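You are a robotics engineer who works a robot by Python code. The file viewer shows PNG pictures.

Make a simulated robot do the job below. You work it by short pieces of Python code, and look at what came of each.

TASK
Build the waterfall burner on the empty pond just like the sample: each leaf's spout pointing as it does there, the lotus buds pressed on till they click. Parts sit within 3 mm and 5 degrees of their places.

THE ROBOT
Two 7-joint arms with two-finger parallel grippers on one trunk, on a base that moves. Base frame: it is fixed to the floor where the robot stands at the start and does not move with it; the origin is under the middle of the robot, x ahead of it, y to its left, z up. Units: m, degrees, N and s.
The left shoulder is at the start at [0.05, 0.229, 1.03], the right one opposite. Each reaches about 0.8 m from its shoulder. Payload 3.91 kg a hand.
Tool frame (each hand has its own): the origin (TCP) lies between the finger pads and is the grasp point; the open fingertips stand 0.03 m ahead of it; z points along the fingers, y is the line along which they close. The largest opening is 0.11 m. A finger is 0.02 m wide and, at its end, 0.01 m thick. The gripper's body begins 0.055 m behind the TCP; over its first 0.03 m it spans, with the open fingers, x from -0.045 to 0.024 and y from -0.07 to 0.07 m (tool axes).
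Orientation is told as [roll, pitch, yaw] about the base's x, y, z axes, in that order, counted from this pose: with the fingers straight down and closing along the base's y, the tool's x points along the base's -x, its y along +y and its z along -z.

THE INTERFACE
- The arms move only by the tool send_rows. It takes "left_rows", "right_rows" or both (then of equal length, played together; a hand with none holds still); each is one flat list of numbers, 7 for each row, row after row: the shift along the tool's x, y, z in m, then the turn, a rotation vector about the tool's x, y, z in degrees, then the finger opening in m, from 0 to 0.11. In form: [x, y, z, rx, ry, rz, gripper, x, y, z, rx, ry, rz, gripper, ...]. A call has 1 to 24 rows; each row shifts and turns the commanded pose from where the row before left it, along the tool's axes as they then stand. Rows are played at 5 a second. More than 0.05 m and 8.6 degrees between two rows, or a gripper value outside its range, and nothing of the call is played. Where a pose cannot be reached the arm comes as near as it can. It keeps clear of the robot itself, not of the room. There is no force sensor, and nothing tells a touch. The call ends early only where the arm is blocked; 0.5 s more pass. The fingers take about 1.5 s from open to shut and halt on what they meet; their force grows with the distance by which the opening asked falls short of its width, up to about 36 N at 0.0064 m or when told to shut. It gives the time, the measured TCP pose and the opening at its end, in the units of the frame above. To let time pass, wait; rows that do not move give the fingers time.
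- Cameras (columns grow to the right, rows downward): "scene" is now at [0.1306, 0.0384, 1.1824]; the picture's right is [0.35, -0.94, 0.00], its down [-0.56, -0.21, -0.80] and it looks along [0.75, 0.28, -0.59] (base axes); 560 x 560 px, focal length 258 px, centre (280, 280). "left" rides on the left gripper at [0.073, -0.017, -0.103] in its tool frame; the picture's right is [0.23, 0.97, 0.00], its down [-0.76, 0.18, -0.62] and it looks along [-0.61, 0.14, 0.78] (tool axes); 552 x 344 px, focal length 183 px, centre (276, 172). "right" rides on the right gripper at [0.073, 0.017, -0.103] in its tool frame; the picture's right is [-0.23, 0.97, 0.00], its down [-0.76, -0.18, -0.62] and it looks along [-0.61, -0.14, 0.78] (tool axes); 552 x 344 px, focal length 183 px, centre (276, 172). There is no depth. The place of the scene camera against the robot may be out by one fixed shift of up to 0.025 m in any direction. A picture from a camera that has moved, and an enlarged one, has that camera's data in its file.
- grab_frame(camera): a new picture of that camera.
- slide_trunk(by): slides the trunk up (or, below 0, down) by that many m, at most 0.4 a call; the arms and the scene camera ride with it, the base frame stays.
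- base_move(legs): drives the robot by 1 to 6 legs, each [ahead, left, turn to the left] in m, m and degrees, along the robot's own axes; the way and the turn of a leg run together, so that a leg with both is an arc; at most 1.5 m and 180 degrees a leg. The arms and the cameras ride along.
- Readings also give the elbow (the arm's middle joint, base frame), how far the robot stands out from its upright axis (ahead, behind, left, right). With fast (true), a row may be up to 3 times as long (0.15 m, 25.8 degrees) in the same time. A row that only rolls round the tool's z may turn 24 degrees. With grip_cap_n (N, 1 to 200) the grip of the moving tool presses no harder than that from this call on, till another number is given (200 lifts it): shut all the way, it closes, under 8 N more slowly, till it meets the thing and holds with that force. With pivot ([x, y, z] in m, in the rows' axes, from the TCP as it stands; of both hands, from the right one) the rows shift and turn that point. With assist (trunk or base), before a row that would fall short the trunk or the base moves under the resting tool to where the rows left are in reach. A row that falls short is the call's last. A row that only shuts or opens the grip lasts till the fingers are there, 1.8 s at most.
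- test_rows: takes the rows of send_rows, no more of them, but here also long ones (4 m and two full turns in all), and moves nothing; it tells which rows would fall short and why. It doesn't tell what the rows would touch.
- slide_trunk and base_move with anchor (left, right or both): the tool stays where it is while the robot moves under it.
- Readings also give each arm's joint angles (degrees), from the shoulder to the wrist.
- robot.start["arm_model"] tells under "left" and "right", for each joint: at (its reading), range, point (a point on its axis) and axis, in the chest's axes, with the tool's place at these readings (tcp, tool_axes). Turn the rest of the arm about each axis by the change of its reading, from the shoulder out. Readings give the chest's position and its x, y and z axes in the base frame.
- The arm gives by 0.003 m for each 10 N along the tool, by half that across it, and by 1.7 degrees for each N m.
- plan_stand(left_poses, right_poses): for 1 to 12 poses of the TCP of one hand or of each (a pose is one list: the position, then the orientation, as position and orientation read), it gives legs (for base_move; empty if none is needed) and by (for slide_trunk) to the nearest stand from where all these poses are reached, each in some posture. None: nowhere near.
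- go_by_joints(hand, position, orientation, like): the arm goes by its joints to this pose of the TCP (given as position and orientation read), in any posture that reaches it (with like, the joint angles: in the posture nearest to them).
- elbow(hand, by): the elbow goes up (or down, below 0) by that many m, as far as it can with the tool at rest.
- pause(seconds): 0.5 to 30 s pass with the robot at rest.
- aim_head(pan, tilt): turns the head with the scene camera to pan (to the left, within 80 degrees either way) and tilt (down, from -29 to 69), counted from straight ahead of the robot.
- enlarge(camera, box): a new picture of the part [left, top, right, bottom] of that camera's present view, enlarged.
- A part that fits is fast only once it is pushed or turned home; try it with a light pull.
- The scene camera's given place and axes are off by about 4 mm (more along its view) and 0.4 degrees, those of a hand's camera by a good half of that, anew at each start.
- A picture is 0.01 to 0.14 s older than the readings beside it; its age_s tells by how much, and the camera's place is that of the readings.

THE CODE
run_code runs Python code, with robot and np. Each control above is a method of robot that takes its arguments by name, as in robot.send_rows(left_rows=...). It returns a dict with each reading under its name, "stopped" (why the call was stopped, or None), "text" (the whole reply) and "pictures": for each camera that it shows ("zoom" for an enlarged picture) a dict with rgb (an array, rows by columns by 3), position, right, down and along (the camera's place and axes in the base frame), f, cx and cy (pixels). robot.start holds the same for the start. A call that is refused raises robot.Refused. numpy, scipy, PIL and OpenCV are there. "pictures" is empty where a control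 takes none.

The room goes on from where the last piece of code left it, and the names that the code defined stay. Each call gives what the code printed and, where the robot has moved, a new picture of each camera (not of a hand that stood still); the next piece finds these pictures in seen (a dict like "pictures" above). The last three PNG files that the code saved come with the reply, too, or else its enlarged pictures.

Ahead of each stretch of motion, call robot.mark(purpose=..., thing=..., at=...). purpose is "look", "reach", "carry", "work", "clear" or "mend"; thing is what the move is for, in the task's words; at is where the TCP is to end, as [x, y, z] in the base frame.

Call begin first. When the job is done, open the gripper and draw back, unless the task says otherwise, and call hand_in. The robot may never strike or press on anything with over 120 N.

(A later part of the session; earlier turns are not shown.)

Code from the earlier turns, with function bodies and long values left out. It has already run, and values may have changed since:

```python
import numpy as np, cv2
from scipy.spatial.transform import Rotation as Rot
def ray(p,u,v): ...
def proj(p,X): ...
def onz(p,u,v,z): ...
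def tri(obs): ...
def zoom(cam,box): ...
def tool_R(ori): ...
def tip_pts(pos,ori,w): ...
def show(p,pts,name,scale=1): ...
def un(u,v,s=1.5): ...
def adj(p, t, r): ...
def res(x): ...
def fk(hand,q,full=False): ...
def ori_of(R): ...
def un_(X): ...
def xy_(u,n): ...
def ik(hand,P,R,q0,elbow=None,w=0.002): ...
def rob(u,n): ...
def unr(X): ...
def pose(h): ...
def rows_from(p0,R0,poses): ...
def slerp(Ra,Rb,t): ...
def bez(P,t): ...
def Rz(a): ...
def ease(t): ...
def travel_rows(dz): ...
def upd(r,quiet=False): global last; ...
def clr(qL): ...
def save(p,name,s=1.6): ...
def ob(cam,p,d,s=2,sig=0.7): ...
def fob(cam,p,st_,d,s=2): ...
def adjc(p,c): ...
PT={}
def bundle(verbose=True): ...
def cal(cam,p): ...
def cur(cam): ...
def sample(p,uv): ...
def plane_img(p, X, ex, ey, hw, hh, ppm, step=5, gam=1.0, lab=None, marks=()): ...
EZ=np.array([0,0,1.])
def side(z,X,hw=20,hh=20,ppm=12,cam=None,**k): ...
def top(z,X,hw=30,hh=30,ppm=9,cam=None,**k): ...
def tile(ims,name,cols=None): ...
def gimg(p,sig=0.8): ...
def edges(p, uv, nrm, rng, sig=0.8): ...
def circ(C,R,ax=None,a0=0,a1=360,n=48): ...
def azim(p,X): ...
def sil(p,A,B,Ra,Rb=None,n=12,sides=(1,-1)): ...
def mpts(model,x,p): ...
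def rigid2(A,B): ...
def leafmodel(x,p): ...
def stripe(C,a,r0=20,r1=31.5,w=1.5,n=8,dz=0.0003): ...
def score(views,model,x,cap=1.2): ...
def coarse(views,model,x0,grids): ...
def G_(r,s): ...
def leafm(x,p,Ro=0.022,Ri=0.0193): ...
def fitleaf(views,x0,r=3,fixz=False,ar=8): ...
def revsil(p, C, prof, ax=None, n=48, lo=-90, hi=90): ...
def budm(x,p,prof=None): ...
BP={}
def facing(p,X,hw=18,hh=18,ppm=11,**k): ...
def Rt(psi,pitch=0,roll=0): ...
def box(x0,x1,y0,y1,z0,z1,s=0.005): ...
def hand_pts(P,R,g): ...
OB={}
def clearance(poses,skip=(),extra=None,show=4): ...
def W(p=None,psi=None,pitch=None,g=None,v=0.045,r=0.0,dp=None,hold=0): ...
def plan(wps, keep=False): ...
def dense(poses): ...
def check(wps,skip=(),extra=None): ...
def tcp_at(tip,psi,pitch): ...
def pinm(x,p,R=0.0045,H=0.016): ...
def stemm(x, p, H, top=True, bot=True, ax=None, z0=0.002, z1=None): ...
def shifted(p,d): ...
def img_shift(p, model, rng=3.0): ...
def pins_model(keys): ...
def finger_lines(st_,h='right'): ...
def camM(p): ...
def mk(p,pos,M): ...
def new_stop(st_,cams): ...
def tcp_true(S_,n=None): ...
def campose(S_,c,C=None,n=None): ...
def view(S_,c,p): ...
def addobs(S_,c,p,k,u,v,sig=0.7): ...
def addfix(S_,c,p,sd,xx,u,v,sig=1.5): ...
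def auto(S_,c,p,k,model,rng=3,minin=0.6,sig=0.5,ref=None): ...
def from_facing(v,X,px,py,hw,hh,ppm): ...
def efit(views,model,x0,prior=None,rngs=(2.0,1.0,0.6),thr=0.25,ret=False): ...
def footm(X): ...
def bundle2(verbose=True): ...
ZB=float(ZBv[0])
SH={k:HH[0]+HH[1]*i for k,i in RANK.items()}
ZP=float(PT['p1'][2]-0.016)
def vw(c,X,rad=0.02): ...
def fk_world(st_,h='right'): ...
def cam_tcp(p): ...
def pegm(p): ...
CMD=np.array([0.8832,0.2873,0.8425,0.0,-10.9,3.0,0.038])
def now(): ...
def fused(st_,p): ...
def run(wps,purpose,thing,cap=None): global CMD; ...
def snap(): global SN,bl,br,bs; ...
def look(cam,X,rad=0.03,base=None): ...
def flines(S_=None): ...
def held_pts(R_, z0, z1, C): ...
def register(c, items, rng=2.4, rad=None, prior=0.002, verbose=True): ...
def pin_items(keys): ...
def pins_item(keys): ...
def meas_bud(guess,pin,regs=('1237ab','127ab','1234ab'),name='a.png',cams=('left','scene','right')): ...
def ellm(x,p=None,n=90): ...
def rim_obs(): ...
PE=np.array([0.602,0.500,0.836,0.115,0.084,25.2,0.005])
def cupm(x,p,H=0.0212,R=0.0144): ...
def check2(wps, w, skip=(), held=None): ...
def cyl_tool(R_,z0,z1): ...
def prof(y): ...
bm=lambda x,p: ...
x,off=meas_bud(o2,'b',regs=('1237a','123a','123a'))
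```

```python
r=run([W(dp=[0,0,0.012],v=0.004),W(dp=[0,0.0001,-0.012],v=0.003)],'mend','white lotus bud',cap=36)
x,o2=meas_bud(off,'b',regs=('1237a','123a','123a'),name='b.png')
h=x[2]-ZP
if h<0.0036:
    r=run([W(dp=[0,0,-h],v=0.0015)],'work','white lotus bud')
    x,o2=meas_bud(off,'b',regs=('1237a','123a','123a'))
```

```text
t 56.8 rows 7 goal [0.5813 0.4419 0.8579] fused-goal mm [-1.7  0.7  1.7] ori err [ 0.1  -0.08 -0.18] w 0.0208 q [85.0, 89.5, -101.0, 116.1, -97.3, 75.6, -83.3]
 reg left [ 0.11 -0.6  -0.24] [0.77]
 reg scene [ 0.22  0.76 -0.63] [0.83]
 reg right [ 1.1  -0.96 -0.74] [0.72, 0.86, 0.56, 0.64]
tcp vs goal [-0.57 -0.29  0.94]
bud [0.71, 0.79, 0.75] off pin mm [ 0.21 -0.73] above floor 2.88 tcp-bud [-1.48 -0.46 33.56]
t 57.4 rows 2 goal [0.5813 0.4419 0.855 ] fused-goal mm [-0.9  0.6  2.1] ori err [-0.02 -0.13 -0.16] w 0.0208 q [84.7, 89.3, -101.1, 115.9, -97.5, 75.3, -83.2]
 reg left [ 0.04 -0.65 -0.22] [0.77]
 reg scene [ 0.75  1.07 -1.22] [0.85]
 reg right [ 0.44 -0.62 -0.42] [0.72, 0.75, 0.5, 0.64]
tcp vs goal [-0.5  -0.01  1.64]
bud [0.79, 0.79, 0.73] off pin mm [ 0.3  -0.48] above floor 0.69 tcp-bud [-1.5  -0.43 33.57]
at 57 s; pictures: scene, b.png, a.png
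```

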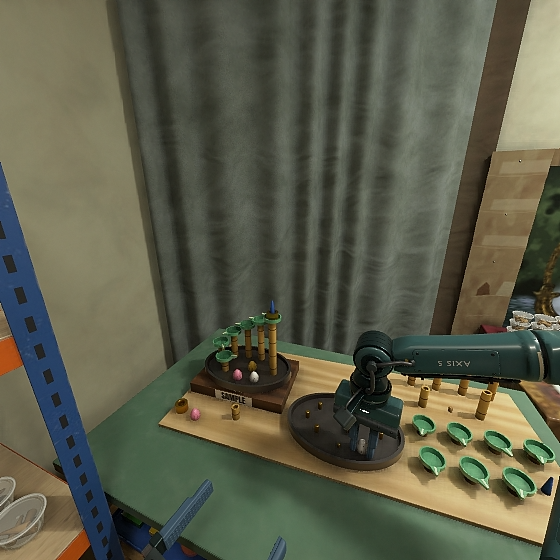

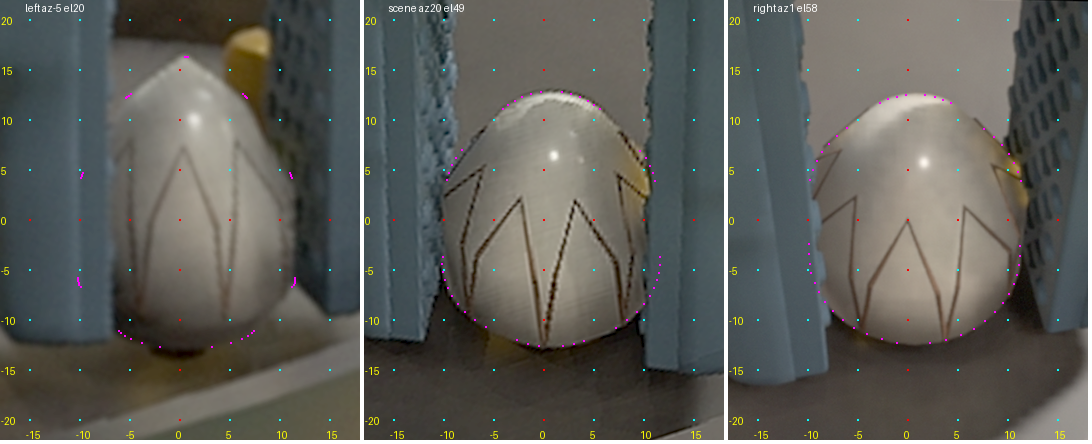

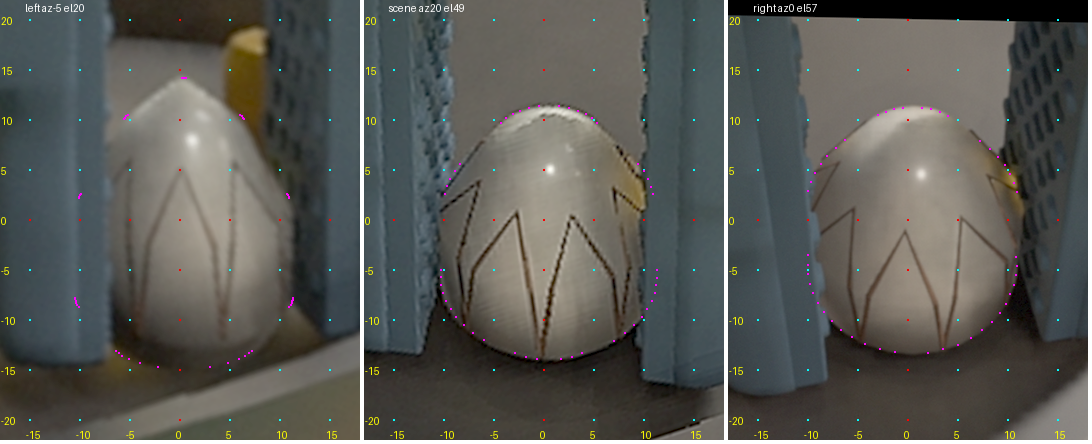

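```python
r=run([W(dp=[0,0.0003,-0.006],v=0.002,hold=1),W(dp=[0,0,0.005],v=0.003)],'work','white lotus bud')
x,o2=meas_bud(off,'b',regs=('1237a','123a','123a'),name='b.png')
if abs(x[2]-ZP)<0.0004:
    r=run([W(dp=[0,0,0.004],v=0.0015)],'work','white lotus bud',cap=2)
    x,o2=meas_bud(off+[0,0,0.002],'b',regs=('1237a','123a','123a'))
```

```text
t 58.7 rows 6 goal [0.5813 0.4422 0.854 ] fused-goal mm [-1.2 -0.1  2.1] ori err [-0.03 -0.09 -0.23] w 0.0208 q [84.4, 89.1, -100.9, 115.8, -97.5, 75.3, -83.1]
 reg left [-0.11 -0.59 -0.17] [0.74]
 reg scene [ 0.71  1.1  -1.04] [0.85]
 reg right [ 0.33  0.08 -0.21] [0.69, 0.78, 0.47, 0.58]
tcp vs goal [-0.85 -0.02  1.87]
bud [0.79, 0.77, 0.67] off pin mm [ 0.   -0.13] above floor -0.11 tcp-bud [-1.55 -0.49 33.6 ]
t 59.8 rows 3 goal [0.5813 0.4422 0.858 ] fused-goal mm [-0.5  0.9  0. ] ori err [-0.18  0.18 -0.23] w 0.022 q [84.6, 89.1, -100.6, 115.6, -97.0, 75.7, -83.4]
 reg left [-0.33  0.02 -0.73] [0.75]
 reg scene [ 0.72  1.14 -1.22] [0.8]
 reg right [ 0.29 -0.67 -0.54] [0.67, 0.83, 0.56, 0.58]
tcp vs goal [-0.17  0.21 -0.52]
bud [0.58, 0.77, 0.83] off pin mm [ 0.02 -0.01] above floor -0.06 tcp-bud [-0.89 -0.38 35.16]
at 60 s; pictures: scene, b.png, a.png
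```

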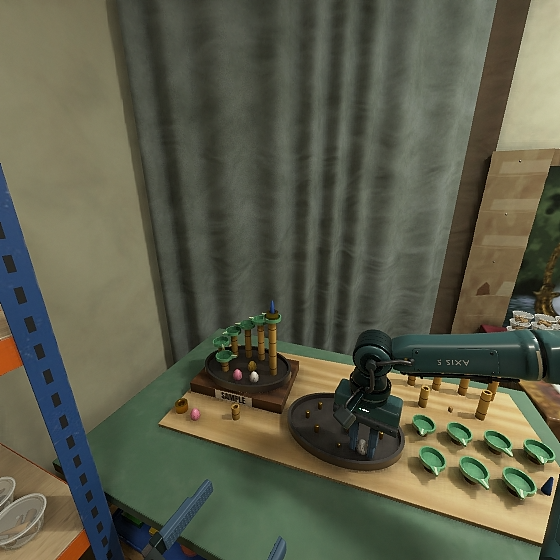

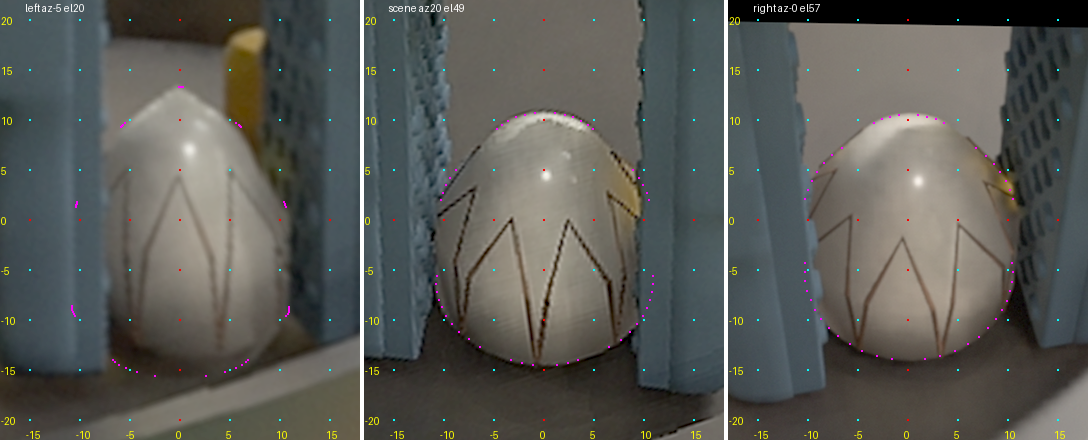

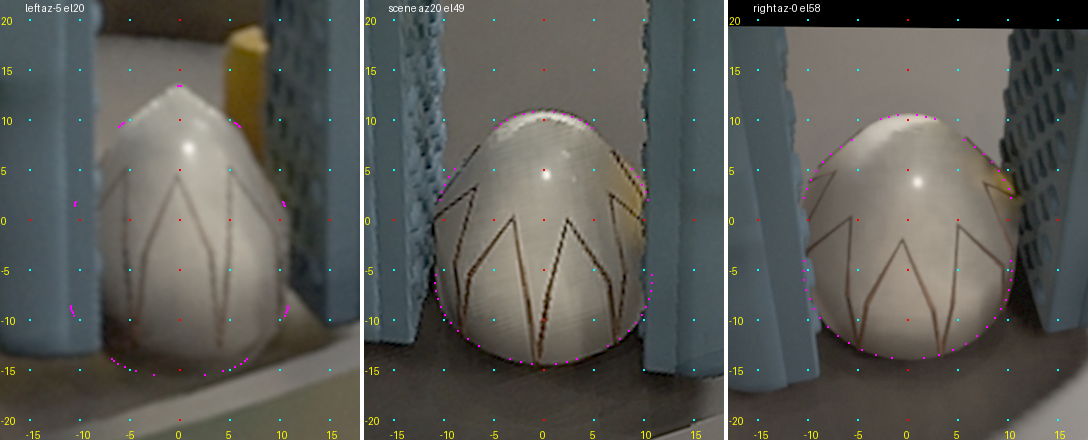

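```python
OB['white']=[*PT['pb'][:2],0.011,ZP,ZP+0.028]
BIAS=np.array([-0.0013,-0.0003,0.0018])
psi=72;T=tcp_at(BP['pink']+[0,0,0.004],psi,0);P0=now()[0]
wps=[W(g=0.036),W(p=P0+[0,0,0.075],v=0.025,r=0.03),W(p=T+[0,0,0.10],psi=psi,pitch=0,r=0.04),W(p=T+[0,0,0.05],v=0.02,r=0.005),W(p=T+[0,0,0.028],v=0.008)]
ok,c=check2(wps,0.0,skip=('pb','white'));check2(wps+[W(p=T,v=0.01)],0.0,skip=('pb','white','pink'))
if ok and min(c.values())>2:r=run(wps,'reach','pink lotus bud',cap=12)
register('left',pins_item('12356a'));register('scene',pins_item('12345a'))
for k,X,m in(('pink',BP['pink'],lambda p:budm(BP['pink'],p)),('G',PT['G0'],lambda p:stemm(PT['G0'],p,SH['G'])),('cup',PT['cup0'],lambda p:cupm(PT['cup0'],p))):
    print(k,[(c,*img_shift(vw(c,X+[0,0,0.012],0.022),m,3.2)[:2]) for c in('left','scene','right')])
X=BP['pink']+[0,0,0.03];Vv=[vw(c,X,0.035) for c in('left','scene','right')]
tile([facing(v,X,32,32,6,marks=mpts(budm,BP['pink'],v)+flines(),gam=0.6) for v in Vv],'a.png')
```

```text
17 rows; every row is in reach {'rim51': 0.3, 'rim52': 2.2, 'rim50': 5.5, 'rim53': 7.2, 'pink': 8.1}
20 rows; every row is in reach {'rim51': 0.3, 'rim52': 2.2, 'board': 3.9, 'rim50': 5.5, 'rim53': 7.2}
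 reg left [ 0.01 -0.04 -0.08] [0.73]
 reg scene [-0.    0.   -0.04] [0.55]
pink [('left', array([-0.2 , -0.52]), 0.56), ('scene', array([-0.57, -1.26]), 0.58), ('right', array([3.2, 1.2]), 0.0)]
G [('left', array([ 0.12, -0.93]), 0.8), ('scene', array([ 0.4, -0.7]), 0.91), ('right', array([0.4, 2. ]), 0.0)]
cup [('left', array([-0.15,  0.1 ]), 0.75), ('scene', array([0.46, 0.68]), 0.9), ('right', array([-0. , -2.8]), 0.0)]
at 60 s; pictures: scene, a.png
```

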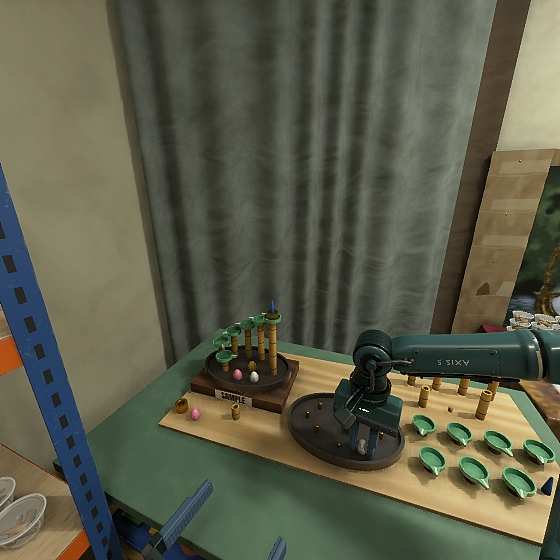

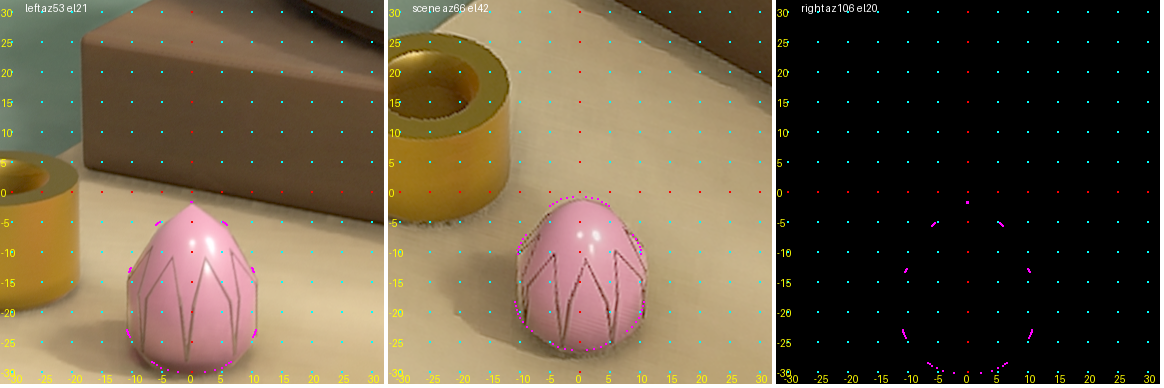

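```python
Ve=[vw(c,PE[:3],0.125) for c in('right','scene','left')]
x=coarse(Ve,ellm,PE,{0:G_(4,1),1:G_(4,1),3:G_(4,2),4:G_(4,2)});x=coarse(Ve,ellm,x,{2:G_(3,1),3:G_(2,1),4:G_(2,1),6:G_(1,1)})
x,inl=efit(Ve,ellm,x,rngs=(1.5,1.2,1,0.7));print(x,inl)
tile([facing(v,x[:3],125,90,2.2,step=50,marks=mpts(ellm,x,v),gam=0.6) for v in Ve],'a.png')
if min(inl)>0.3:PE=x;rim_obs()
for g in(0.022,0.027,0.030,0.036):print(g,clearance([(*tcp_true(SN),g)],('white','pb'),show=2))
```

```text
[ 0.6074  0.4991  0.8323  0.1207  0.0862 25.2368  0.0061] [0.5, 0.55, 0.61]
0.022 {'rim53': 4.3, 'rim52': 6.8}
0.027 {'rim53': 3.4, 'rim52': 4.4}
0.03 {'rim52': 2.9, 'rim53': 3.3}
0.036 {'rim52': 0.1, 'rim53': 3.3}
at 60 s; pictures: a.png
```

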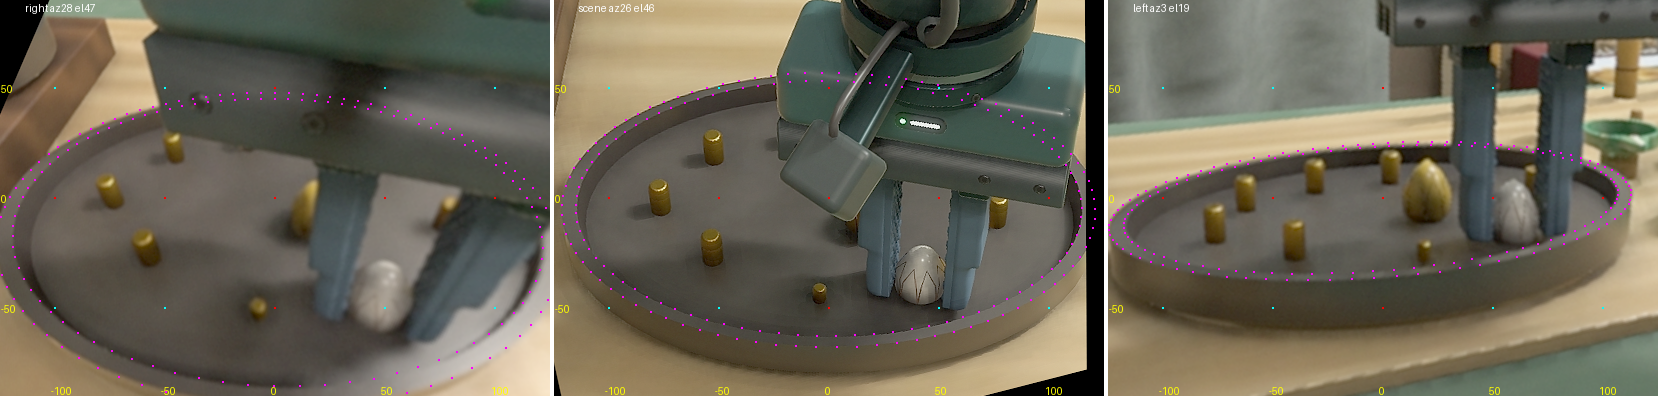

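```python
P0=now()[0]
wps=[W(g=0.028),W(p=P0+[0,0,0.075],v=0.025,r=0.03),W(p=T+[0,0,0.10],psi=psi,pitch=0,g=0.036,r=0.04),W(p=T+[0,0,0.05],v=0.02,r=0.005),W(p=T+[0,0,0.028],v=0.008)]
ok,c=check2(wps,0.0,skip=('pb','white'))
if ok and min(c.values())>2:
    r=run(wps,'reach','pink lotus bud',cap=12)
    register('left',pins_item('12356a'));register('scene',pins_item('123456a'))
    for k,X,m in(('pink',BP['pink'],lambda p:budm(BP['pink'],p)),('G',PT['G0'],lambda p:stemm(PT['G0'],p,SH['G'])),('cup',PT['cup0'],lambda p:cupm(PT['cup0'],p))):
        print(k,[(c,*img_shift(vw(c,X+[0,0,0.012],0.022),m,3.2)[:2]) for c in('left','scene','right')])
    X=BP['pink']+[0,0,0.03];Vv=[vw(c,X,0.035) for c in('left','scene','right')]
    tile([facing(v,X,32,32,6,marks=mpts(budm,BP['pink'],v)+flines(),gam=0.6) for v in Vv],'a.png')
```

```text
17 rows; every row is in reach {'rim53': 3.3, 'rim52': 4.3, 'pink': 8.1, 'rim54': 8.2, 'rim51': 10.2}
t 63.6 rows 17 goal [0.4083 0.7652 0.8707] fused-goal mm [-1.5  0.5 -1.6] ori err [-0.22 -0.04 -0.13] w 0.0363 q [83.7, 16.9, -92.2, 40.0, -91.0, 82.9, -147.5]
 reg left [-1.08 -0.11 -0.6 ] [0.85]
 reg scene [ 0.05  0.63 -0.35] [0.53]
pink [('left', array([-0.72, -0.42]), 0.56), ('scene', array([-0.19, -0.31]), 0.71), ('right', array([-1.93,  0.11]), 0.69)]
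G [('left', array([-0.27, -0.99]), 0.77), ('scene', array([ 0.14, -0.66]), 0.93), ('right', array([-0.95, -1.52]), 0.8)]
cup [('left', array([-0.66,  0.09]), 0.56), ('scene', array([0.03, 0.77]), 0.62), ('right', array([-1.75,  1.64]), 0.31)]
at 64 s; pictures: scene, right, a.png
```

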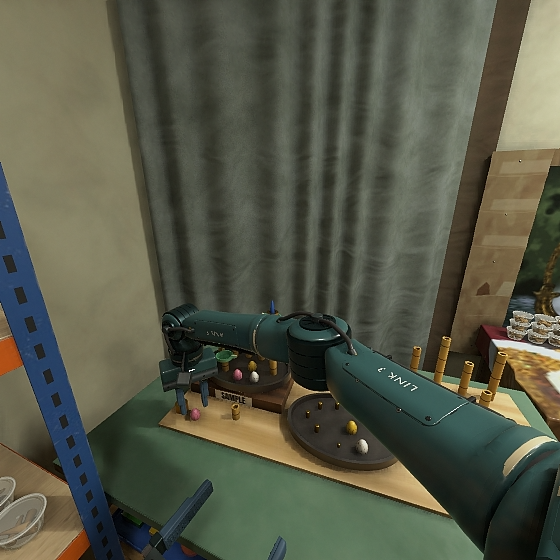

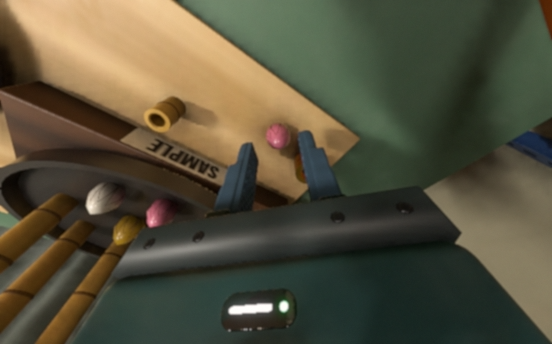

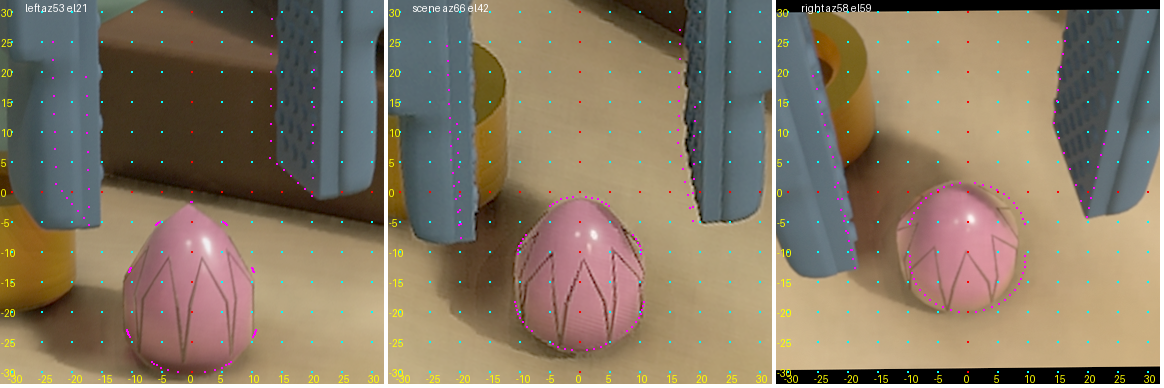

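```python
P0=now()[0];Tg=P0+[-0.0005,0.0004,-0.026]
off=np.array([0,0,0.034]);H=np.r_[PT['pa'][:2],ZP+0.008+0.006]+off
wps=[W(p=Tg,v=0.009),W(g=0.0),W(p=Tg+[0,0,0.085],v=0.025,r=0.035),W(p=H+[0,0,0.07],psi=14,r=0.03),W(p=H+[0,0,0.022],v=0.018,r=0.005),W(p=H,v=0.006)]
ok,c=check2(wps,0.021,skip=('pink',),held=cyl_tool(0.011,0.01,0.03))
if ok and min(c.values())>1:
    r=run(wps,'carry','pink lotus bud',cap=12);del OB['pink']
    x,off=meas_bud(off,'a',regs=('1237a','127a','1237'))
```

```text
20 rows; every row is in reach {'board': 5.9, 'white': 9.9, 'pa': 12.6, 'cup': 14.4, 'rim58': 15.0}
t 69.3 rows 20 goal [0.5589 0.4804 0.8704] fused-goal mm [-0.2  0.3 -2.3] ori err [-0.33 -0.01  0.07] w 0.0206 q [81.8, 81.3, -95.1, 112.5, -96.2, 78.7, -81.2]
 reg left [-0.92 -0.11 -0.66] [0.81]
 reg scene [-0.19  0.58 -0.08] [0.76]
 reg right [-0.05 -0.19 -0.24] [0.64, 0.75, 0.31, 0.31]
tcp vs goal [-0.27  0.15 -2.55]
bud [0.62, 0.67, 0.56] off pin mm [2.01 0.7 ] above floor 10.24 tcp-bud [-2.28 -0.55 35.22]
at 69 s; pictures: scene, right, a.png
```

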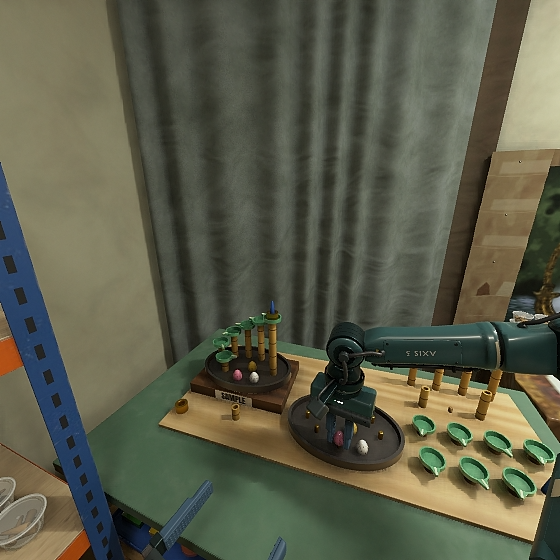

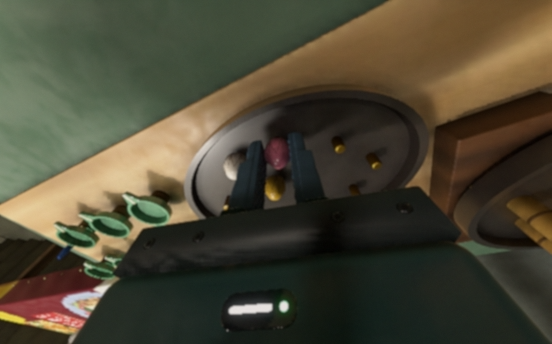

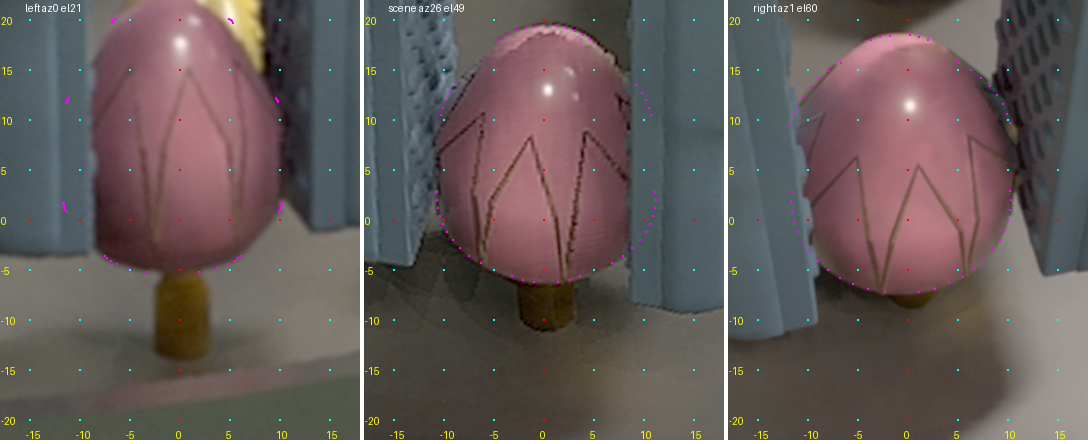

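```python
r=run([W(dp=[-0.0017,-0.0007,0.0],v=0.003),W(dp=[0,0,-0.0063],v=0.0022)],'carry','pink lotus bud')
x,o2=meas_bud(off,'a',regs=('12a','127','12'))
```

```text
t 70.5 rows 4 goal [0.5572 0.4797 0.8641] fused-goal mm [ 0.2  0.3 -0.8] ori err [-0.25  0.05  0.15] w 0.0206 q [81.3, 81.3, -95.3, 112.6, -96.6, 77.9, -81.0]
 reg left [-0.16  0.07 -0.8 ] [0.81]
 reg scene [-0.28  0.49 -0.04] [0.73]
 reg right [ 0.81 -0.08 -0.33] [0.69, 0.75]
tcp vs goal [ 1.    0.27 -1.14]
bud [0.81, 0.46, 0.69] off pin mm [1.07 0.  ] above floor 6.15 tcp-bud [-1.76 -0.43 34.41]
at 71 s; pictures: scene, right, a.png
```

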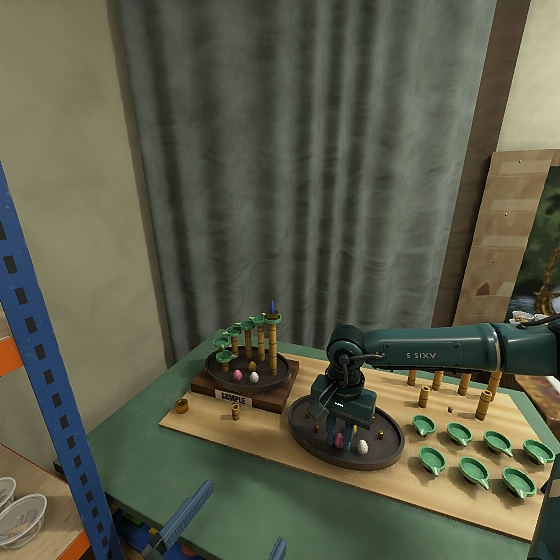

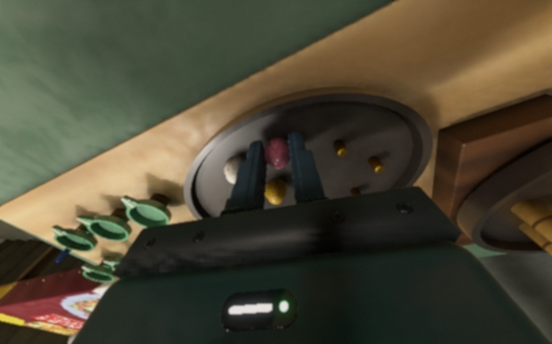

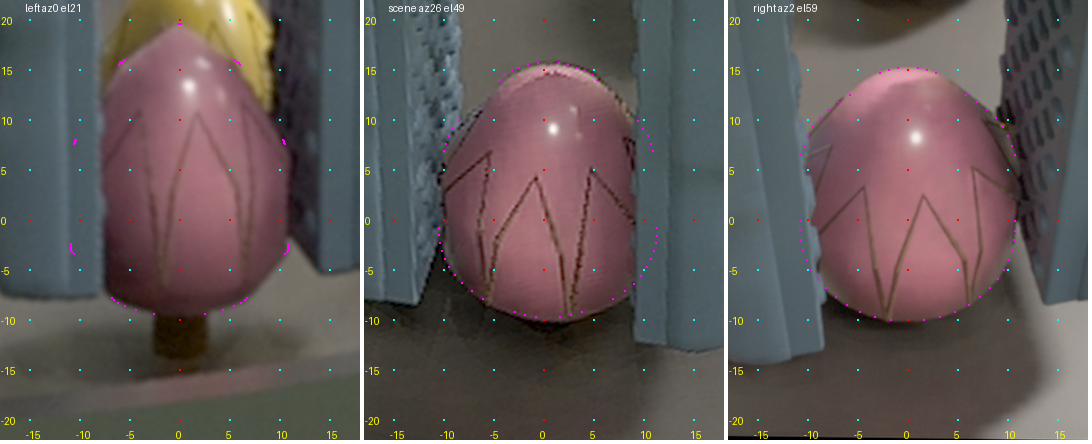

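```python
r=run([W(dp=[-0.0013,0.0,0.0],v=0.001)],'carry','pink lotus bud')
x,o2=meas_bud(o2,'a',regs=('12a','127','12'))
```

```text
t 71.3 rows 2 goal [0.5559 0.4797 0.8641] fused-goal mm [ 1.  -0.  -0.6] ori err [-0.29 -0.06  0.14] w 0.0206 q [81.2, 81.3, -95.3, 112.8, -96.8, 77.9, -80.8]
 reg left [-0.19  0.11 -0.8 ] [0.79]
 reg scene [-0.32  0.48 -0.03] [0.7]
 reg right [ 0.23 -0.43 -1.08] [0.64, 0.72]
tcp vs goal [ 1.24 -0.43 -1.63]
bud [0.79, 0.48, 0.71] off pin mm [ 0.13 -0.66] above floor 5.45 tcp-bud [-1.89 -0.47 34.62]
at 71 s; pictures: scene, a.png
```

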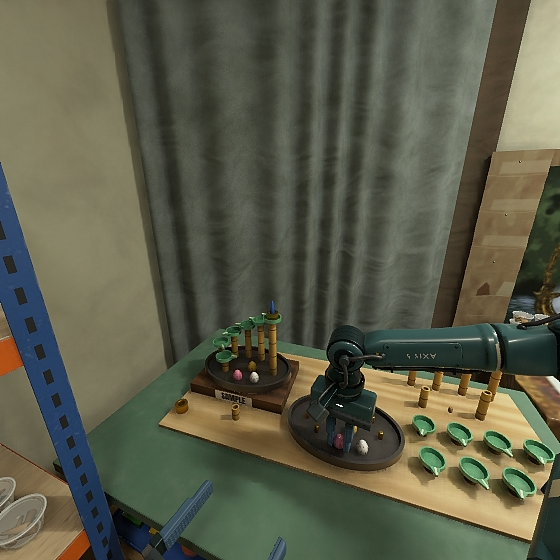

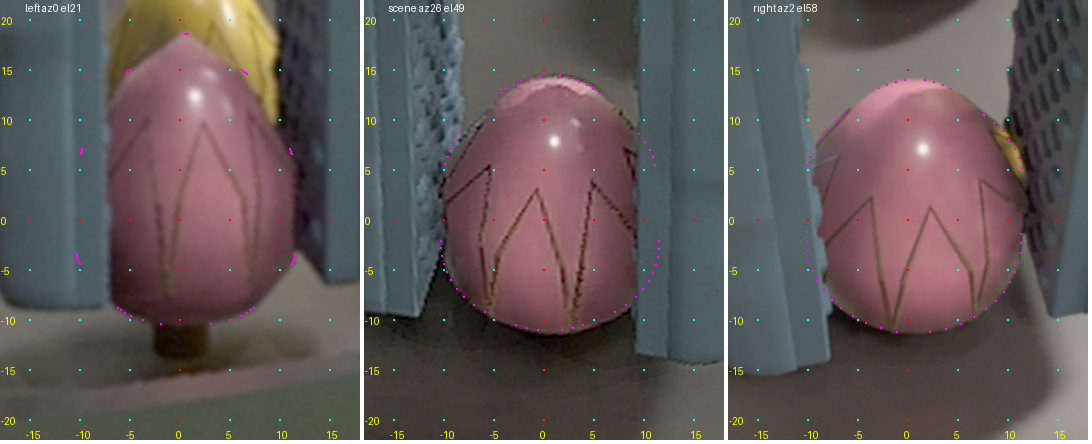

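```python
r=run([W(dp=[0,0.0005,-0.002],v=0.002),W(dp=[0,0,-0.0087],v=0.002,hold=1),W(dp=[0,0,0.0045],v=0.003)],'work','pink lotus bud',cap=36)
x,o2=meas_bud(o2,'a',regs=('12','127','12'),name='b.png')
if abs(x[2]-ZP)<0.0004:
    r=run([W(dp=[0,0,0.004],v=0.0015)],'work','pink lotus bud',cap=2)
    x,o2=meas_bud(o2+[0,0,0.001],'a',regs=('12','127','12'))
```

```text
t 73.5 rows 10 goal [0.5559 0.4802 0.8579] fused-goal mm [ 0.4 -0.2 -0.3] ori err [-0.24 -0.28  0.02] w 0.0201 q [80.4, 81.0, -95.5, 112.6, -97.5, 77.0, -80.4]
 reg left [-0.22  0.   -0.76] [0.83]
 reg scene [-0.51  0.36  0.1 ] [0.66]
 reg right [ 0.46 -0.21 -0.77] [0.72, 0.72]
tcp vs goal [ 0.86 -0.4  -1.11]
bud [0.6, 0.38, 0.75] off pin mm [-0.19 -0.11] above floor -0.17 tcp-bud [-1.95 -0.48 34.56]
t 74.6 rows 3 goal [0.5559 0.4802 0.8619] fused-goal mm [-1.  -0.7 -3.8] ori err [-0.11 -0.28 -0.11] w 0.0213 q [80.4, 81.2, -95.4, 113.0, -97.6, 77.1, -80.0]
 reg left [-0.26  0.02 -0.74] [0.82]
 reg scene [-0.36  0.5   0.01] [0.58]
 reg right [ 1.5   0.16 -0.52] [0.69, 0.67]
tcp vs goal [ 0.52 -0.54 -4.36]
bud [0.54, 0.46, 0.83] off pin mm [ 0.04 -0.13] above floor -0.4 tcp-bud [-2.52 -0.61 35.54]
at 75 s; pictures: scene, right, b.png, a.png
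```

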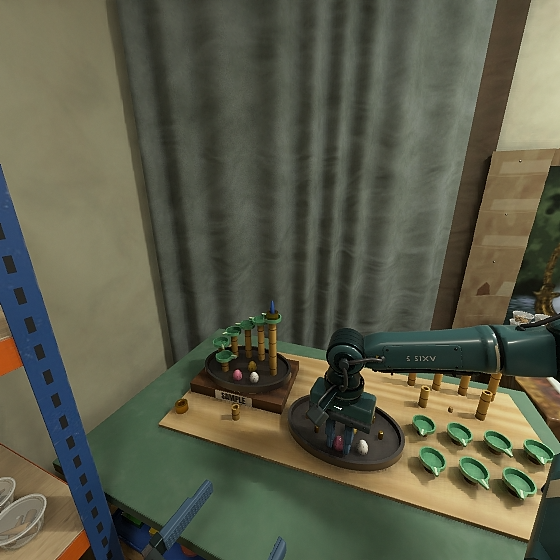

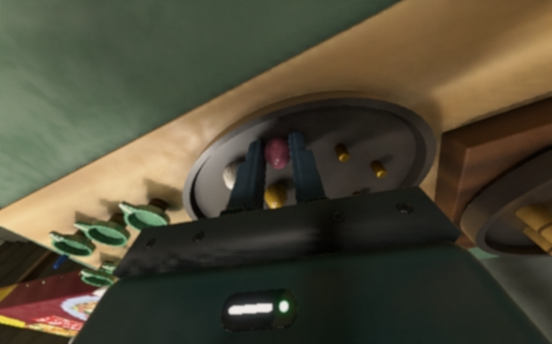

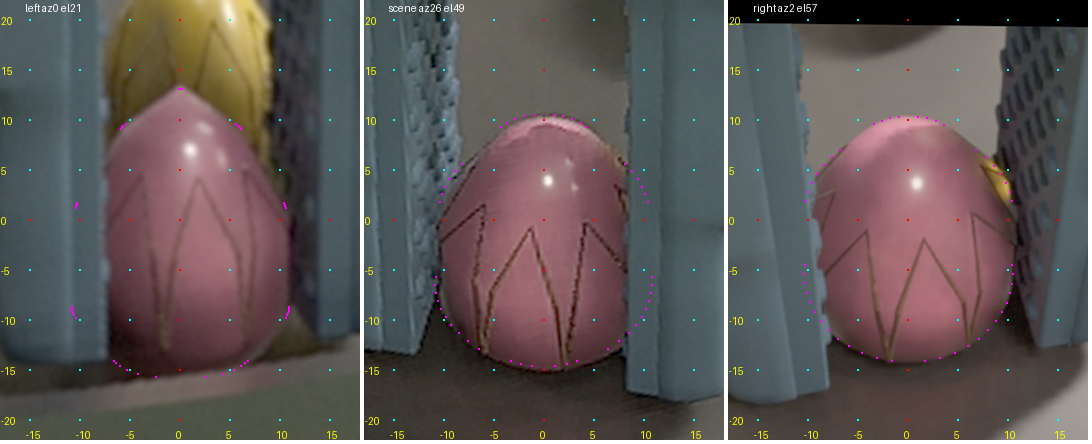

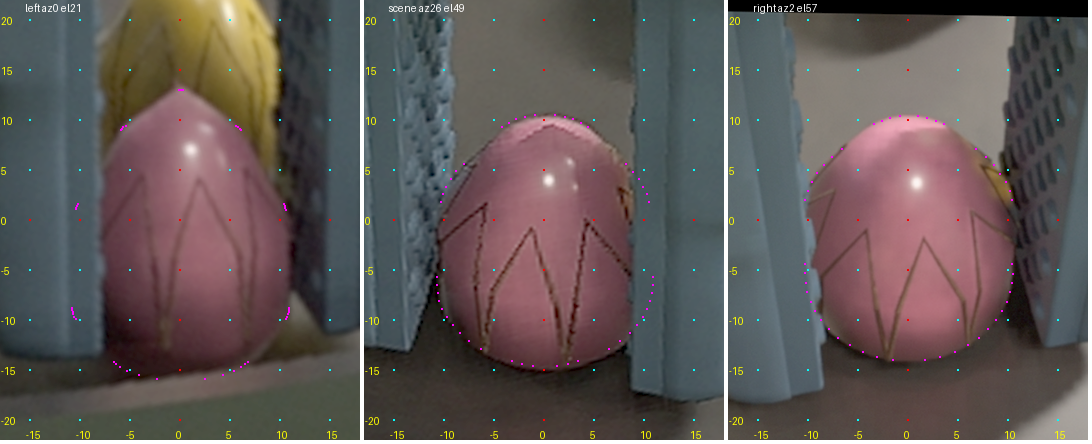

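```python
OB['pink']=[*PT['pa'][:2],0.011,ZP,ZP+0.028]
BIAS=np.array([-0.0008,-0.0005,0.0003])
def stem_hover(k,psi,pit=0,depth=0.02):
    return tcp_at(PT[k]-[0,0,depth],psi,pit)
def pick_meas(k,cams=('left','scene','right')):
    X0=PT[k+'0'];H=SH[k];m=lambda p:stemm(X0,p,H)
    register('right',[(X0+[0,0,H-min(H/2,0.02)],0.03,lambda p:stemm(X0,p,H,bot=False,z0=max(0.002,H-0.04))),(X0+[0,0,0.01],0.02,lambda p:stemm(X0,p,H,top=False,z1=0.028))],rng=4,prior=0.001)
    P,R=tcp_true(SN);e=P-now()[0];print('true-goal mm',(e*1e3).round(2))
    X=PT[k];Vv=[vw(c,X,0.035) for c in cams]
    tile([facing(v,X,30,30,6,marks=mpts(lambda x,p:m(p),None,v)+flines(),gam=0.6) for v in Vv],'a.png')
    return e
psi=55;T=stem_hover('G',psi);P0=now()[0]
wps=[W(g=0.028),W(p=P0+[0,0,0.07],v=0.025,r=0.03),W(p=T+[0,0,0.09],psi=psi,pitch=0,g=0.034,r=0.035),W(p=T+[0,0,0.048],v=0.02,r=0.005),W(p=T+[0,0,0.026],v=0.008)]
ok,c=check2(wps,0.0,skip=('pa','pink'));check2(wps+[W(p=T,v=0.01)],0.0,skip=('pa','pink','G'))
if ok and min(c.values())>2:
    r=run(wps,'reach','shortest bamboo stem',cap=12);e=pick_meas('G')
```

```text
13 rows; every row is in reach {'white': 7.3, 'rim58': 9.2, 'G': 9.7, 'rim57': 11.2, 'rim59': 11.4}
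16 rows; every row is in reach {'white': 7.3, 'rim58': 9.2, 'rim57': 11.2, 'rim59': 11.4, 'board': 11.5}
t 77.6 rows 13 goal [0.4731 0.6976 0.8763] fused-goal mm [-0.7 -1.3  0. ] ori err [-0.   -0.13 -0.  ] w 0.0339 q [84.9, 38.3, -93.4, 67.7, -91.4, 82.3, -124.3]
 reg right [-0.16 -0.9   1.89] [0.8, 0.76]
true-goal mm [-0.86 -2.16  1.91]
at 78 s; pictures: scene, right, a.png
```

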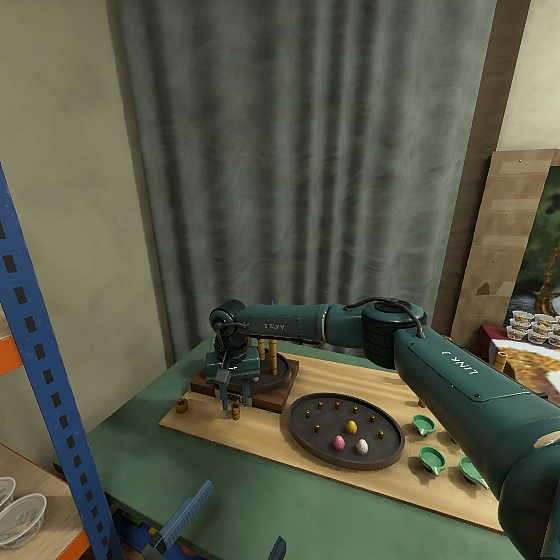

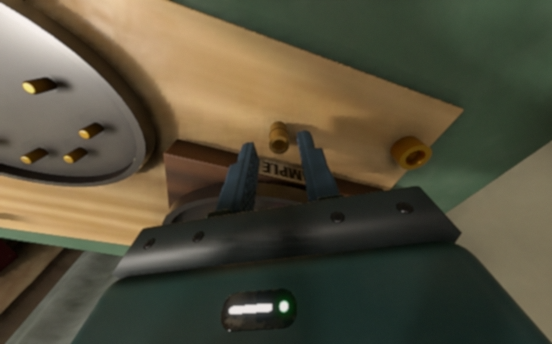

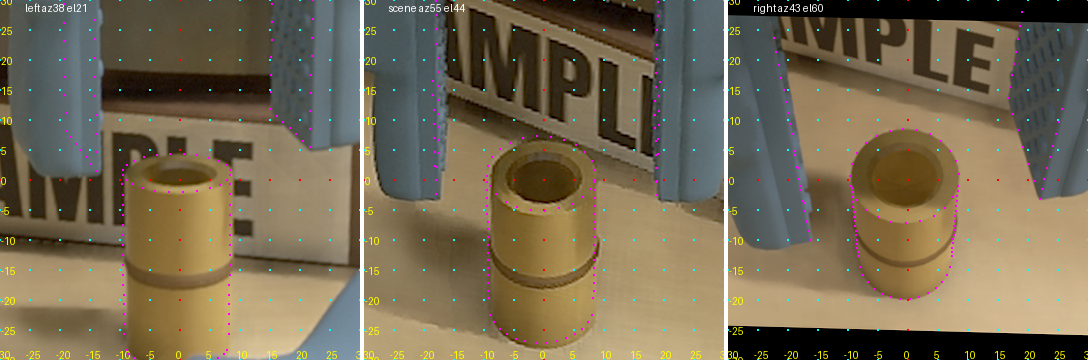

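```python
for k in SH:PT[k+'0']=np.r_[PT[k][:2],ZB] if k in 'GD' else PT[k+'0']
e[2]=0.0005
def carry_stem(k,pin,e,psi2,pit=0,hov=0.026,lift=0.06,clear=0.05,depth=0.02,via=None):
    global off
    P0=now()[0];Tg=P0-e-[0,0,hov];H_=SH[k]
    gp=np.r_[PT['p'+pin][:2],ZP+0.016+0.007+H_-depth];H=tcp_at(gp,psi2,pit);off=H-np.r_[PT['p'+pin][:2],ZP+0.023]
    wps=[W(p=Tg+[0,0,hov*0.6],v=0.009,r=0.004),W(p=Tg,v=0.008),W(g=0.0),W(p=Tg+[0,0,0.014],v=0.007,r=0.002),W(p=Tg+[0,0,lift],v=0.02,r=0.025)]+(via or [])+[W(p=H+[0,0,clear],psi=psi2,r=0.025),W(p=H+[0,0,0.02],v=0.016,r=0.004),W(p=H,v=0.006)]
    ax=Rt(0,pit).T@EZ;top_=np.array([0,0,0.03])+ax*depth
    held=np.concatenate([circ(top_-ax*z,0.009,Rot.align_vectors([ax],[EZ])[0].as_matrix(),n=12)[0] for z in np.linspace(0,H_-0.001,int(H_/0.008)+2)])
    ok,c=check2(wps,0.018,skip=(k,),held=held);c.pop('board',None)
    return wps,ok and min(c.values())>2
def meas_stem(k,pin,off,regs,cams=('left','scene','right'),name='a.png',zvis=0.0):
    for c,ks in zip(('left','scene','right'),regs):
        if ks:register(c,pins_item(ks) if c!='right' else pin_items(ks))
    P,R=tcp_true(SN);print('tcp vs goal',((P-now()[0])*1e3).round(2))
    g=P-off;H_=SH[k];L=min(H_-0.004,0.05)
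    def m(x,p):
        ax=np.array([x[3],x[4],1.0]);ax/=np.linalg.norm(ax);return stemm(x,p,H_,top=False,ax=ax,z1=min(L,H_-0.021) if H_>0.04 else L)
    Vv=[vw(c,g+[0,0,0.008],0.035) for c in cams]
    x=coarse(Vv,m,np.r_[g,0,0],{0:G_(3,0.6),1:G_(3,0.6),2:G_(2.4,0.6)});x,inl=efit(Vv,m,x,prior=lambda y:y[3:]/0.02,rngs=(1,0.7,0.6))
    print('stem',inl,'off pin mm',((x[:3]-PT['p'+pin])*1e3).round(2)[:2],'above floor',round((x[2]-ZP)*1e3,2),'lean deg',np.degrees(x[3:]).round(2),'tcp-foot',((P-x[:3])*1e3).round(2))
    tile([facing(v,np.r_[PT['p'+pin][:2],ZP+0.02],18,24,9,marks=mpts(m,x,v)+[a for a,b in pins_model(pin)(v)],gam=0.6) for v in Vv],name)
    return x,P-x[:3]
wps,ok=carry_stem('G','1',e,18,lift=0.075,clear=0.04)
if ok:
    r=run(wps,'carry','shortest bamboo stem',cap=12);del OB['G']
    x,off=meas_stem('G','1',off,('12','12','12'))
```

```text
19 rows; every row is in reach {'board': 0.5, 'p1': 9.2, 'pl16': 13.9, 'pl15': 13.9, 'pl14': 16.3}
t 83.4 rows 19 goal [0.5592 0.5334 0.8868] fused-goal mm [-1.2 -0.7 -0.3] ori err [ 0.07 -0.16  0.18] w 0.0168 q [85.1, 73.0, -94.2, 103.1, -93.6, 81.7, -86.7]
 reg left [-0.26  0.03 -0.79] [0.96]
 reg scene [-0.23  0.58 -0.02] [0.54]
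 reg right [1.06 0.01 0.32] [0.28, 0.69]
tcp vs goal [-0.17 -0.7   0.06]
stem [0.59, 0.67, 0.5] off pin mm [-2.61 -1.11] above floor 23.6 lean deg [-0.14 -3.79] tcp-foot [ 2.43  0.41 40.88]
at 83 s; pictures: scene, right, a.png
```

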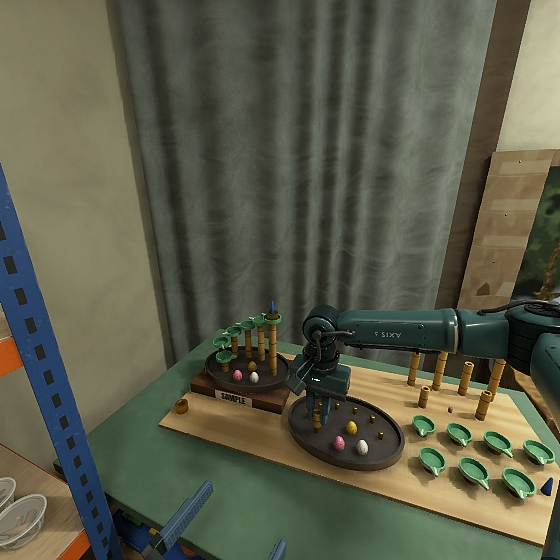

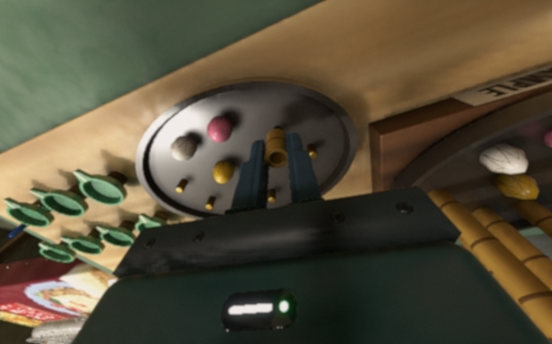

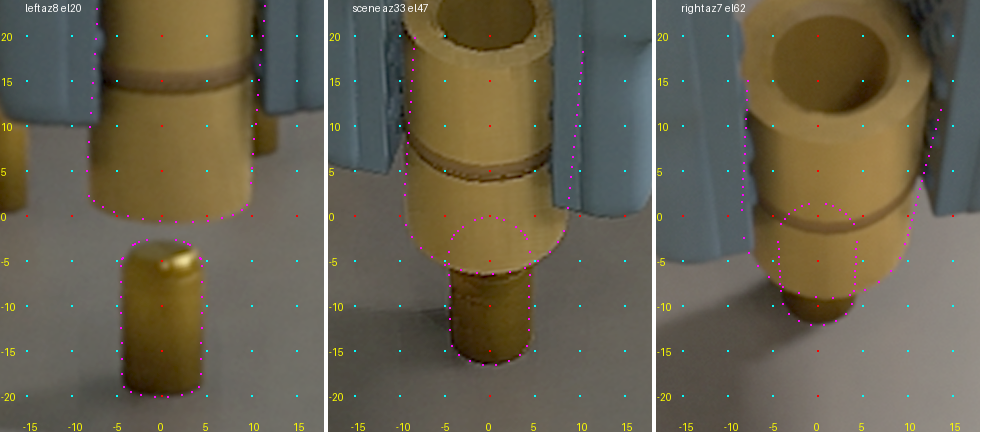

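```python
def meas_stem(k,pin,off,regs,cams=('left','scene','right'),name='a.png',depth=0.02):
    for c,ks in zip(('left','scene','right'),regs):
        if ks:register(c,pins_item(ks) if c!='right' else pin_items(ks))
    P,R=tcp_true(SN);print('tcp vs goal',((P-now()[0])*1e3).round(2))
    g=P-off;H_=SH[k];ex=np.array([np.cos(np.radians(CMD[5])),np.sin(np.radians(CMD[5])),0]);ey=np.cross(EZ,ex);ly=float(R[:,1]@EZ)*-1
    def m(x,p):
        ax=EZ+ex*x[3]+ey*ly;ax/=np.linalg.norm(ax);return stemm(x,p,H_,top=False,ax=ax,z1=min(0.06,H_-depth-0.003))
    Vv=[vw(c,g+[0,0,0.012],0.04 if H_>0.06 else 0.028) for c in cams]
    x=coarse(Vv,m,np.r_[g,0],{0:G_(3,0.6),1:G_(3,0.6),2:G_(2.4,0.6)});x,inl=efit(Vv,m,x,prior=lambda y:y[3:]/0.02,rngs=(1,0.7,0.6))
    print('stem',inl,'off pin mm',((x[:3]-PT['p'+pin])*1e3).round(2)[:2],'above floor',round((x[2]-ZP)*1e3,2),'lean deg',np.degrees([x[3],ly]).round(2),'tcp-foot',((P-x[:3])*1e3).round(2))
    tile([facing(v,np.r_[PT['p'+pin][:2],ZP+0.02],18,24,8,marks=mpts(m,x,v)+[a for a,b in pins_model(pin)(v)],gam=0.6) for v in Vv],name)
    return x,P-x[:3]
r=run([W(dp=[0.0027,0.0013,-0.004],v=0.005),W(dp=[0,0,-0.0076],v=0.0026)],'carry','shortest bamboo stem')
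x,off=meas_stem('G','1',off,('1','1','267'))
```

```text
t 84.5 rows 4 goal [0.5619 0.5347 0.8752] fused-goal mm [-1.3 -0.4 -0.4] ori err [ 0.01 -0.09  0.2 ] w 0.0168 q [83.7, 72.5, -94.7, 101.9, -94.2, 80.0, -87.3]
 reg left [-0.36  0.06 -0.89] [0.5]
 reg scene [-0.36  0.81  0.15] [0.67]
 reg right [ 0.7  -0.34 -0.26] [0.28, 0.89, 0.83]
tcp vs goal [-0.59 -0.78 -0.63]
stem [0.65, 0.46, 0.63] off pin mm [-0.36  0.05] above floor 11.62 lean deg [-1.91 -0.01] tcp-foot [ 2.47  0.47 40.58]
at 85 s; pictures: scene, right, a.png
```

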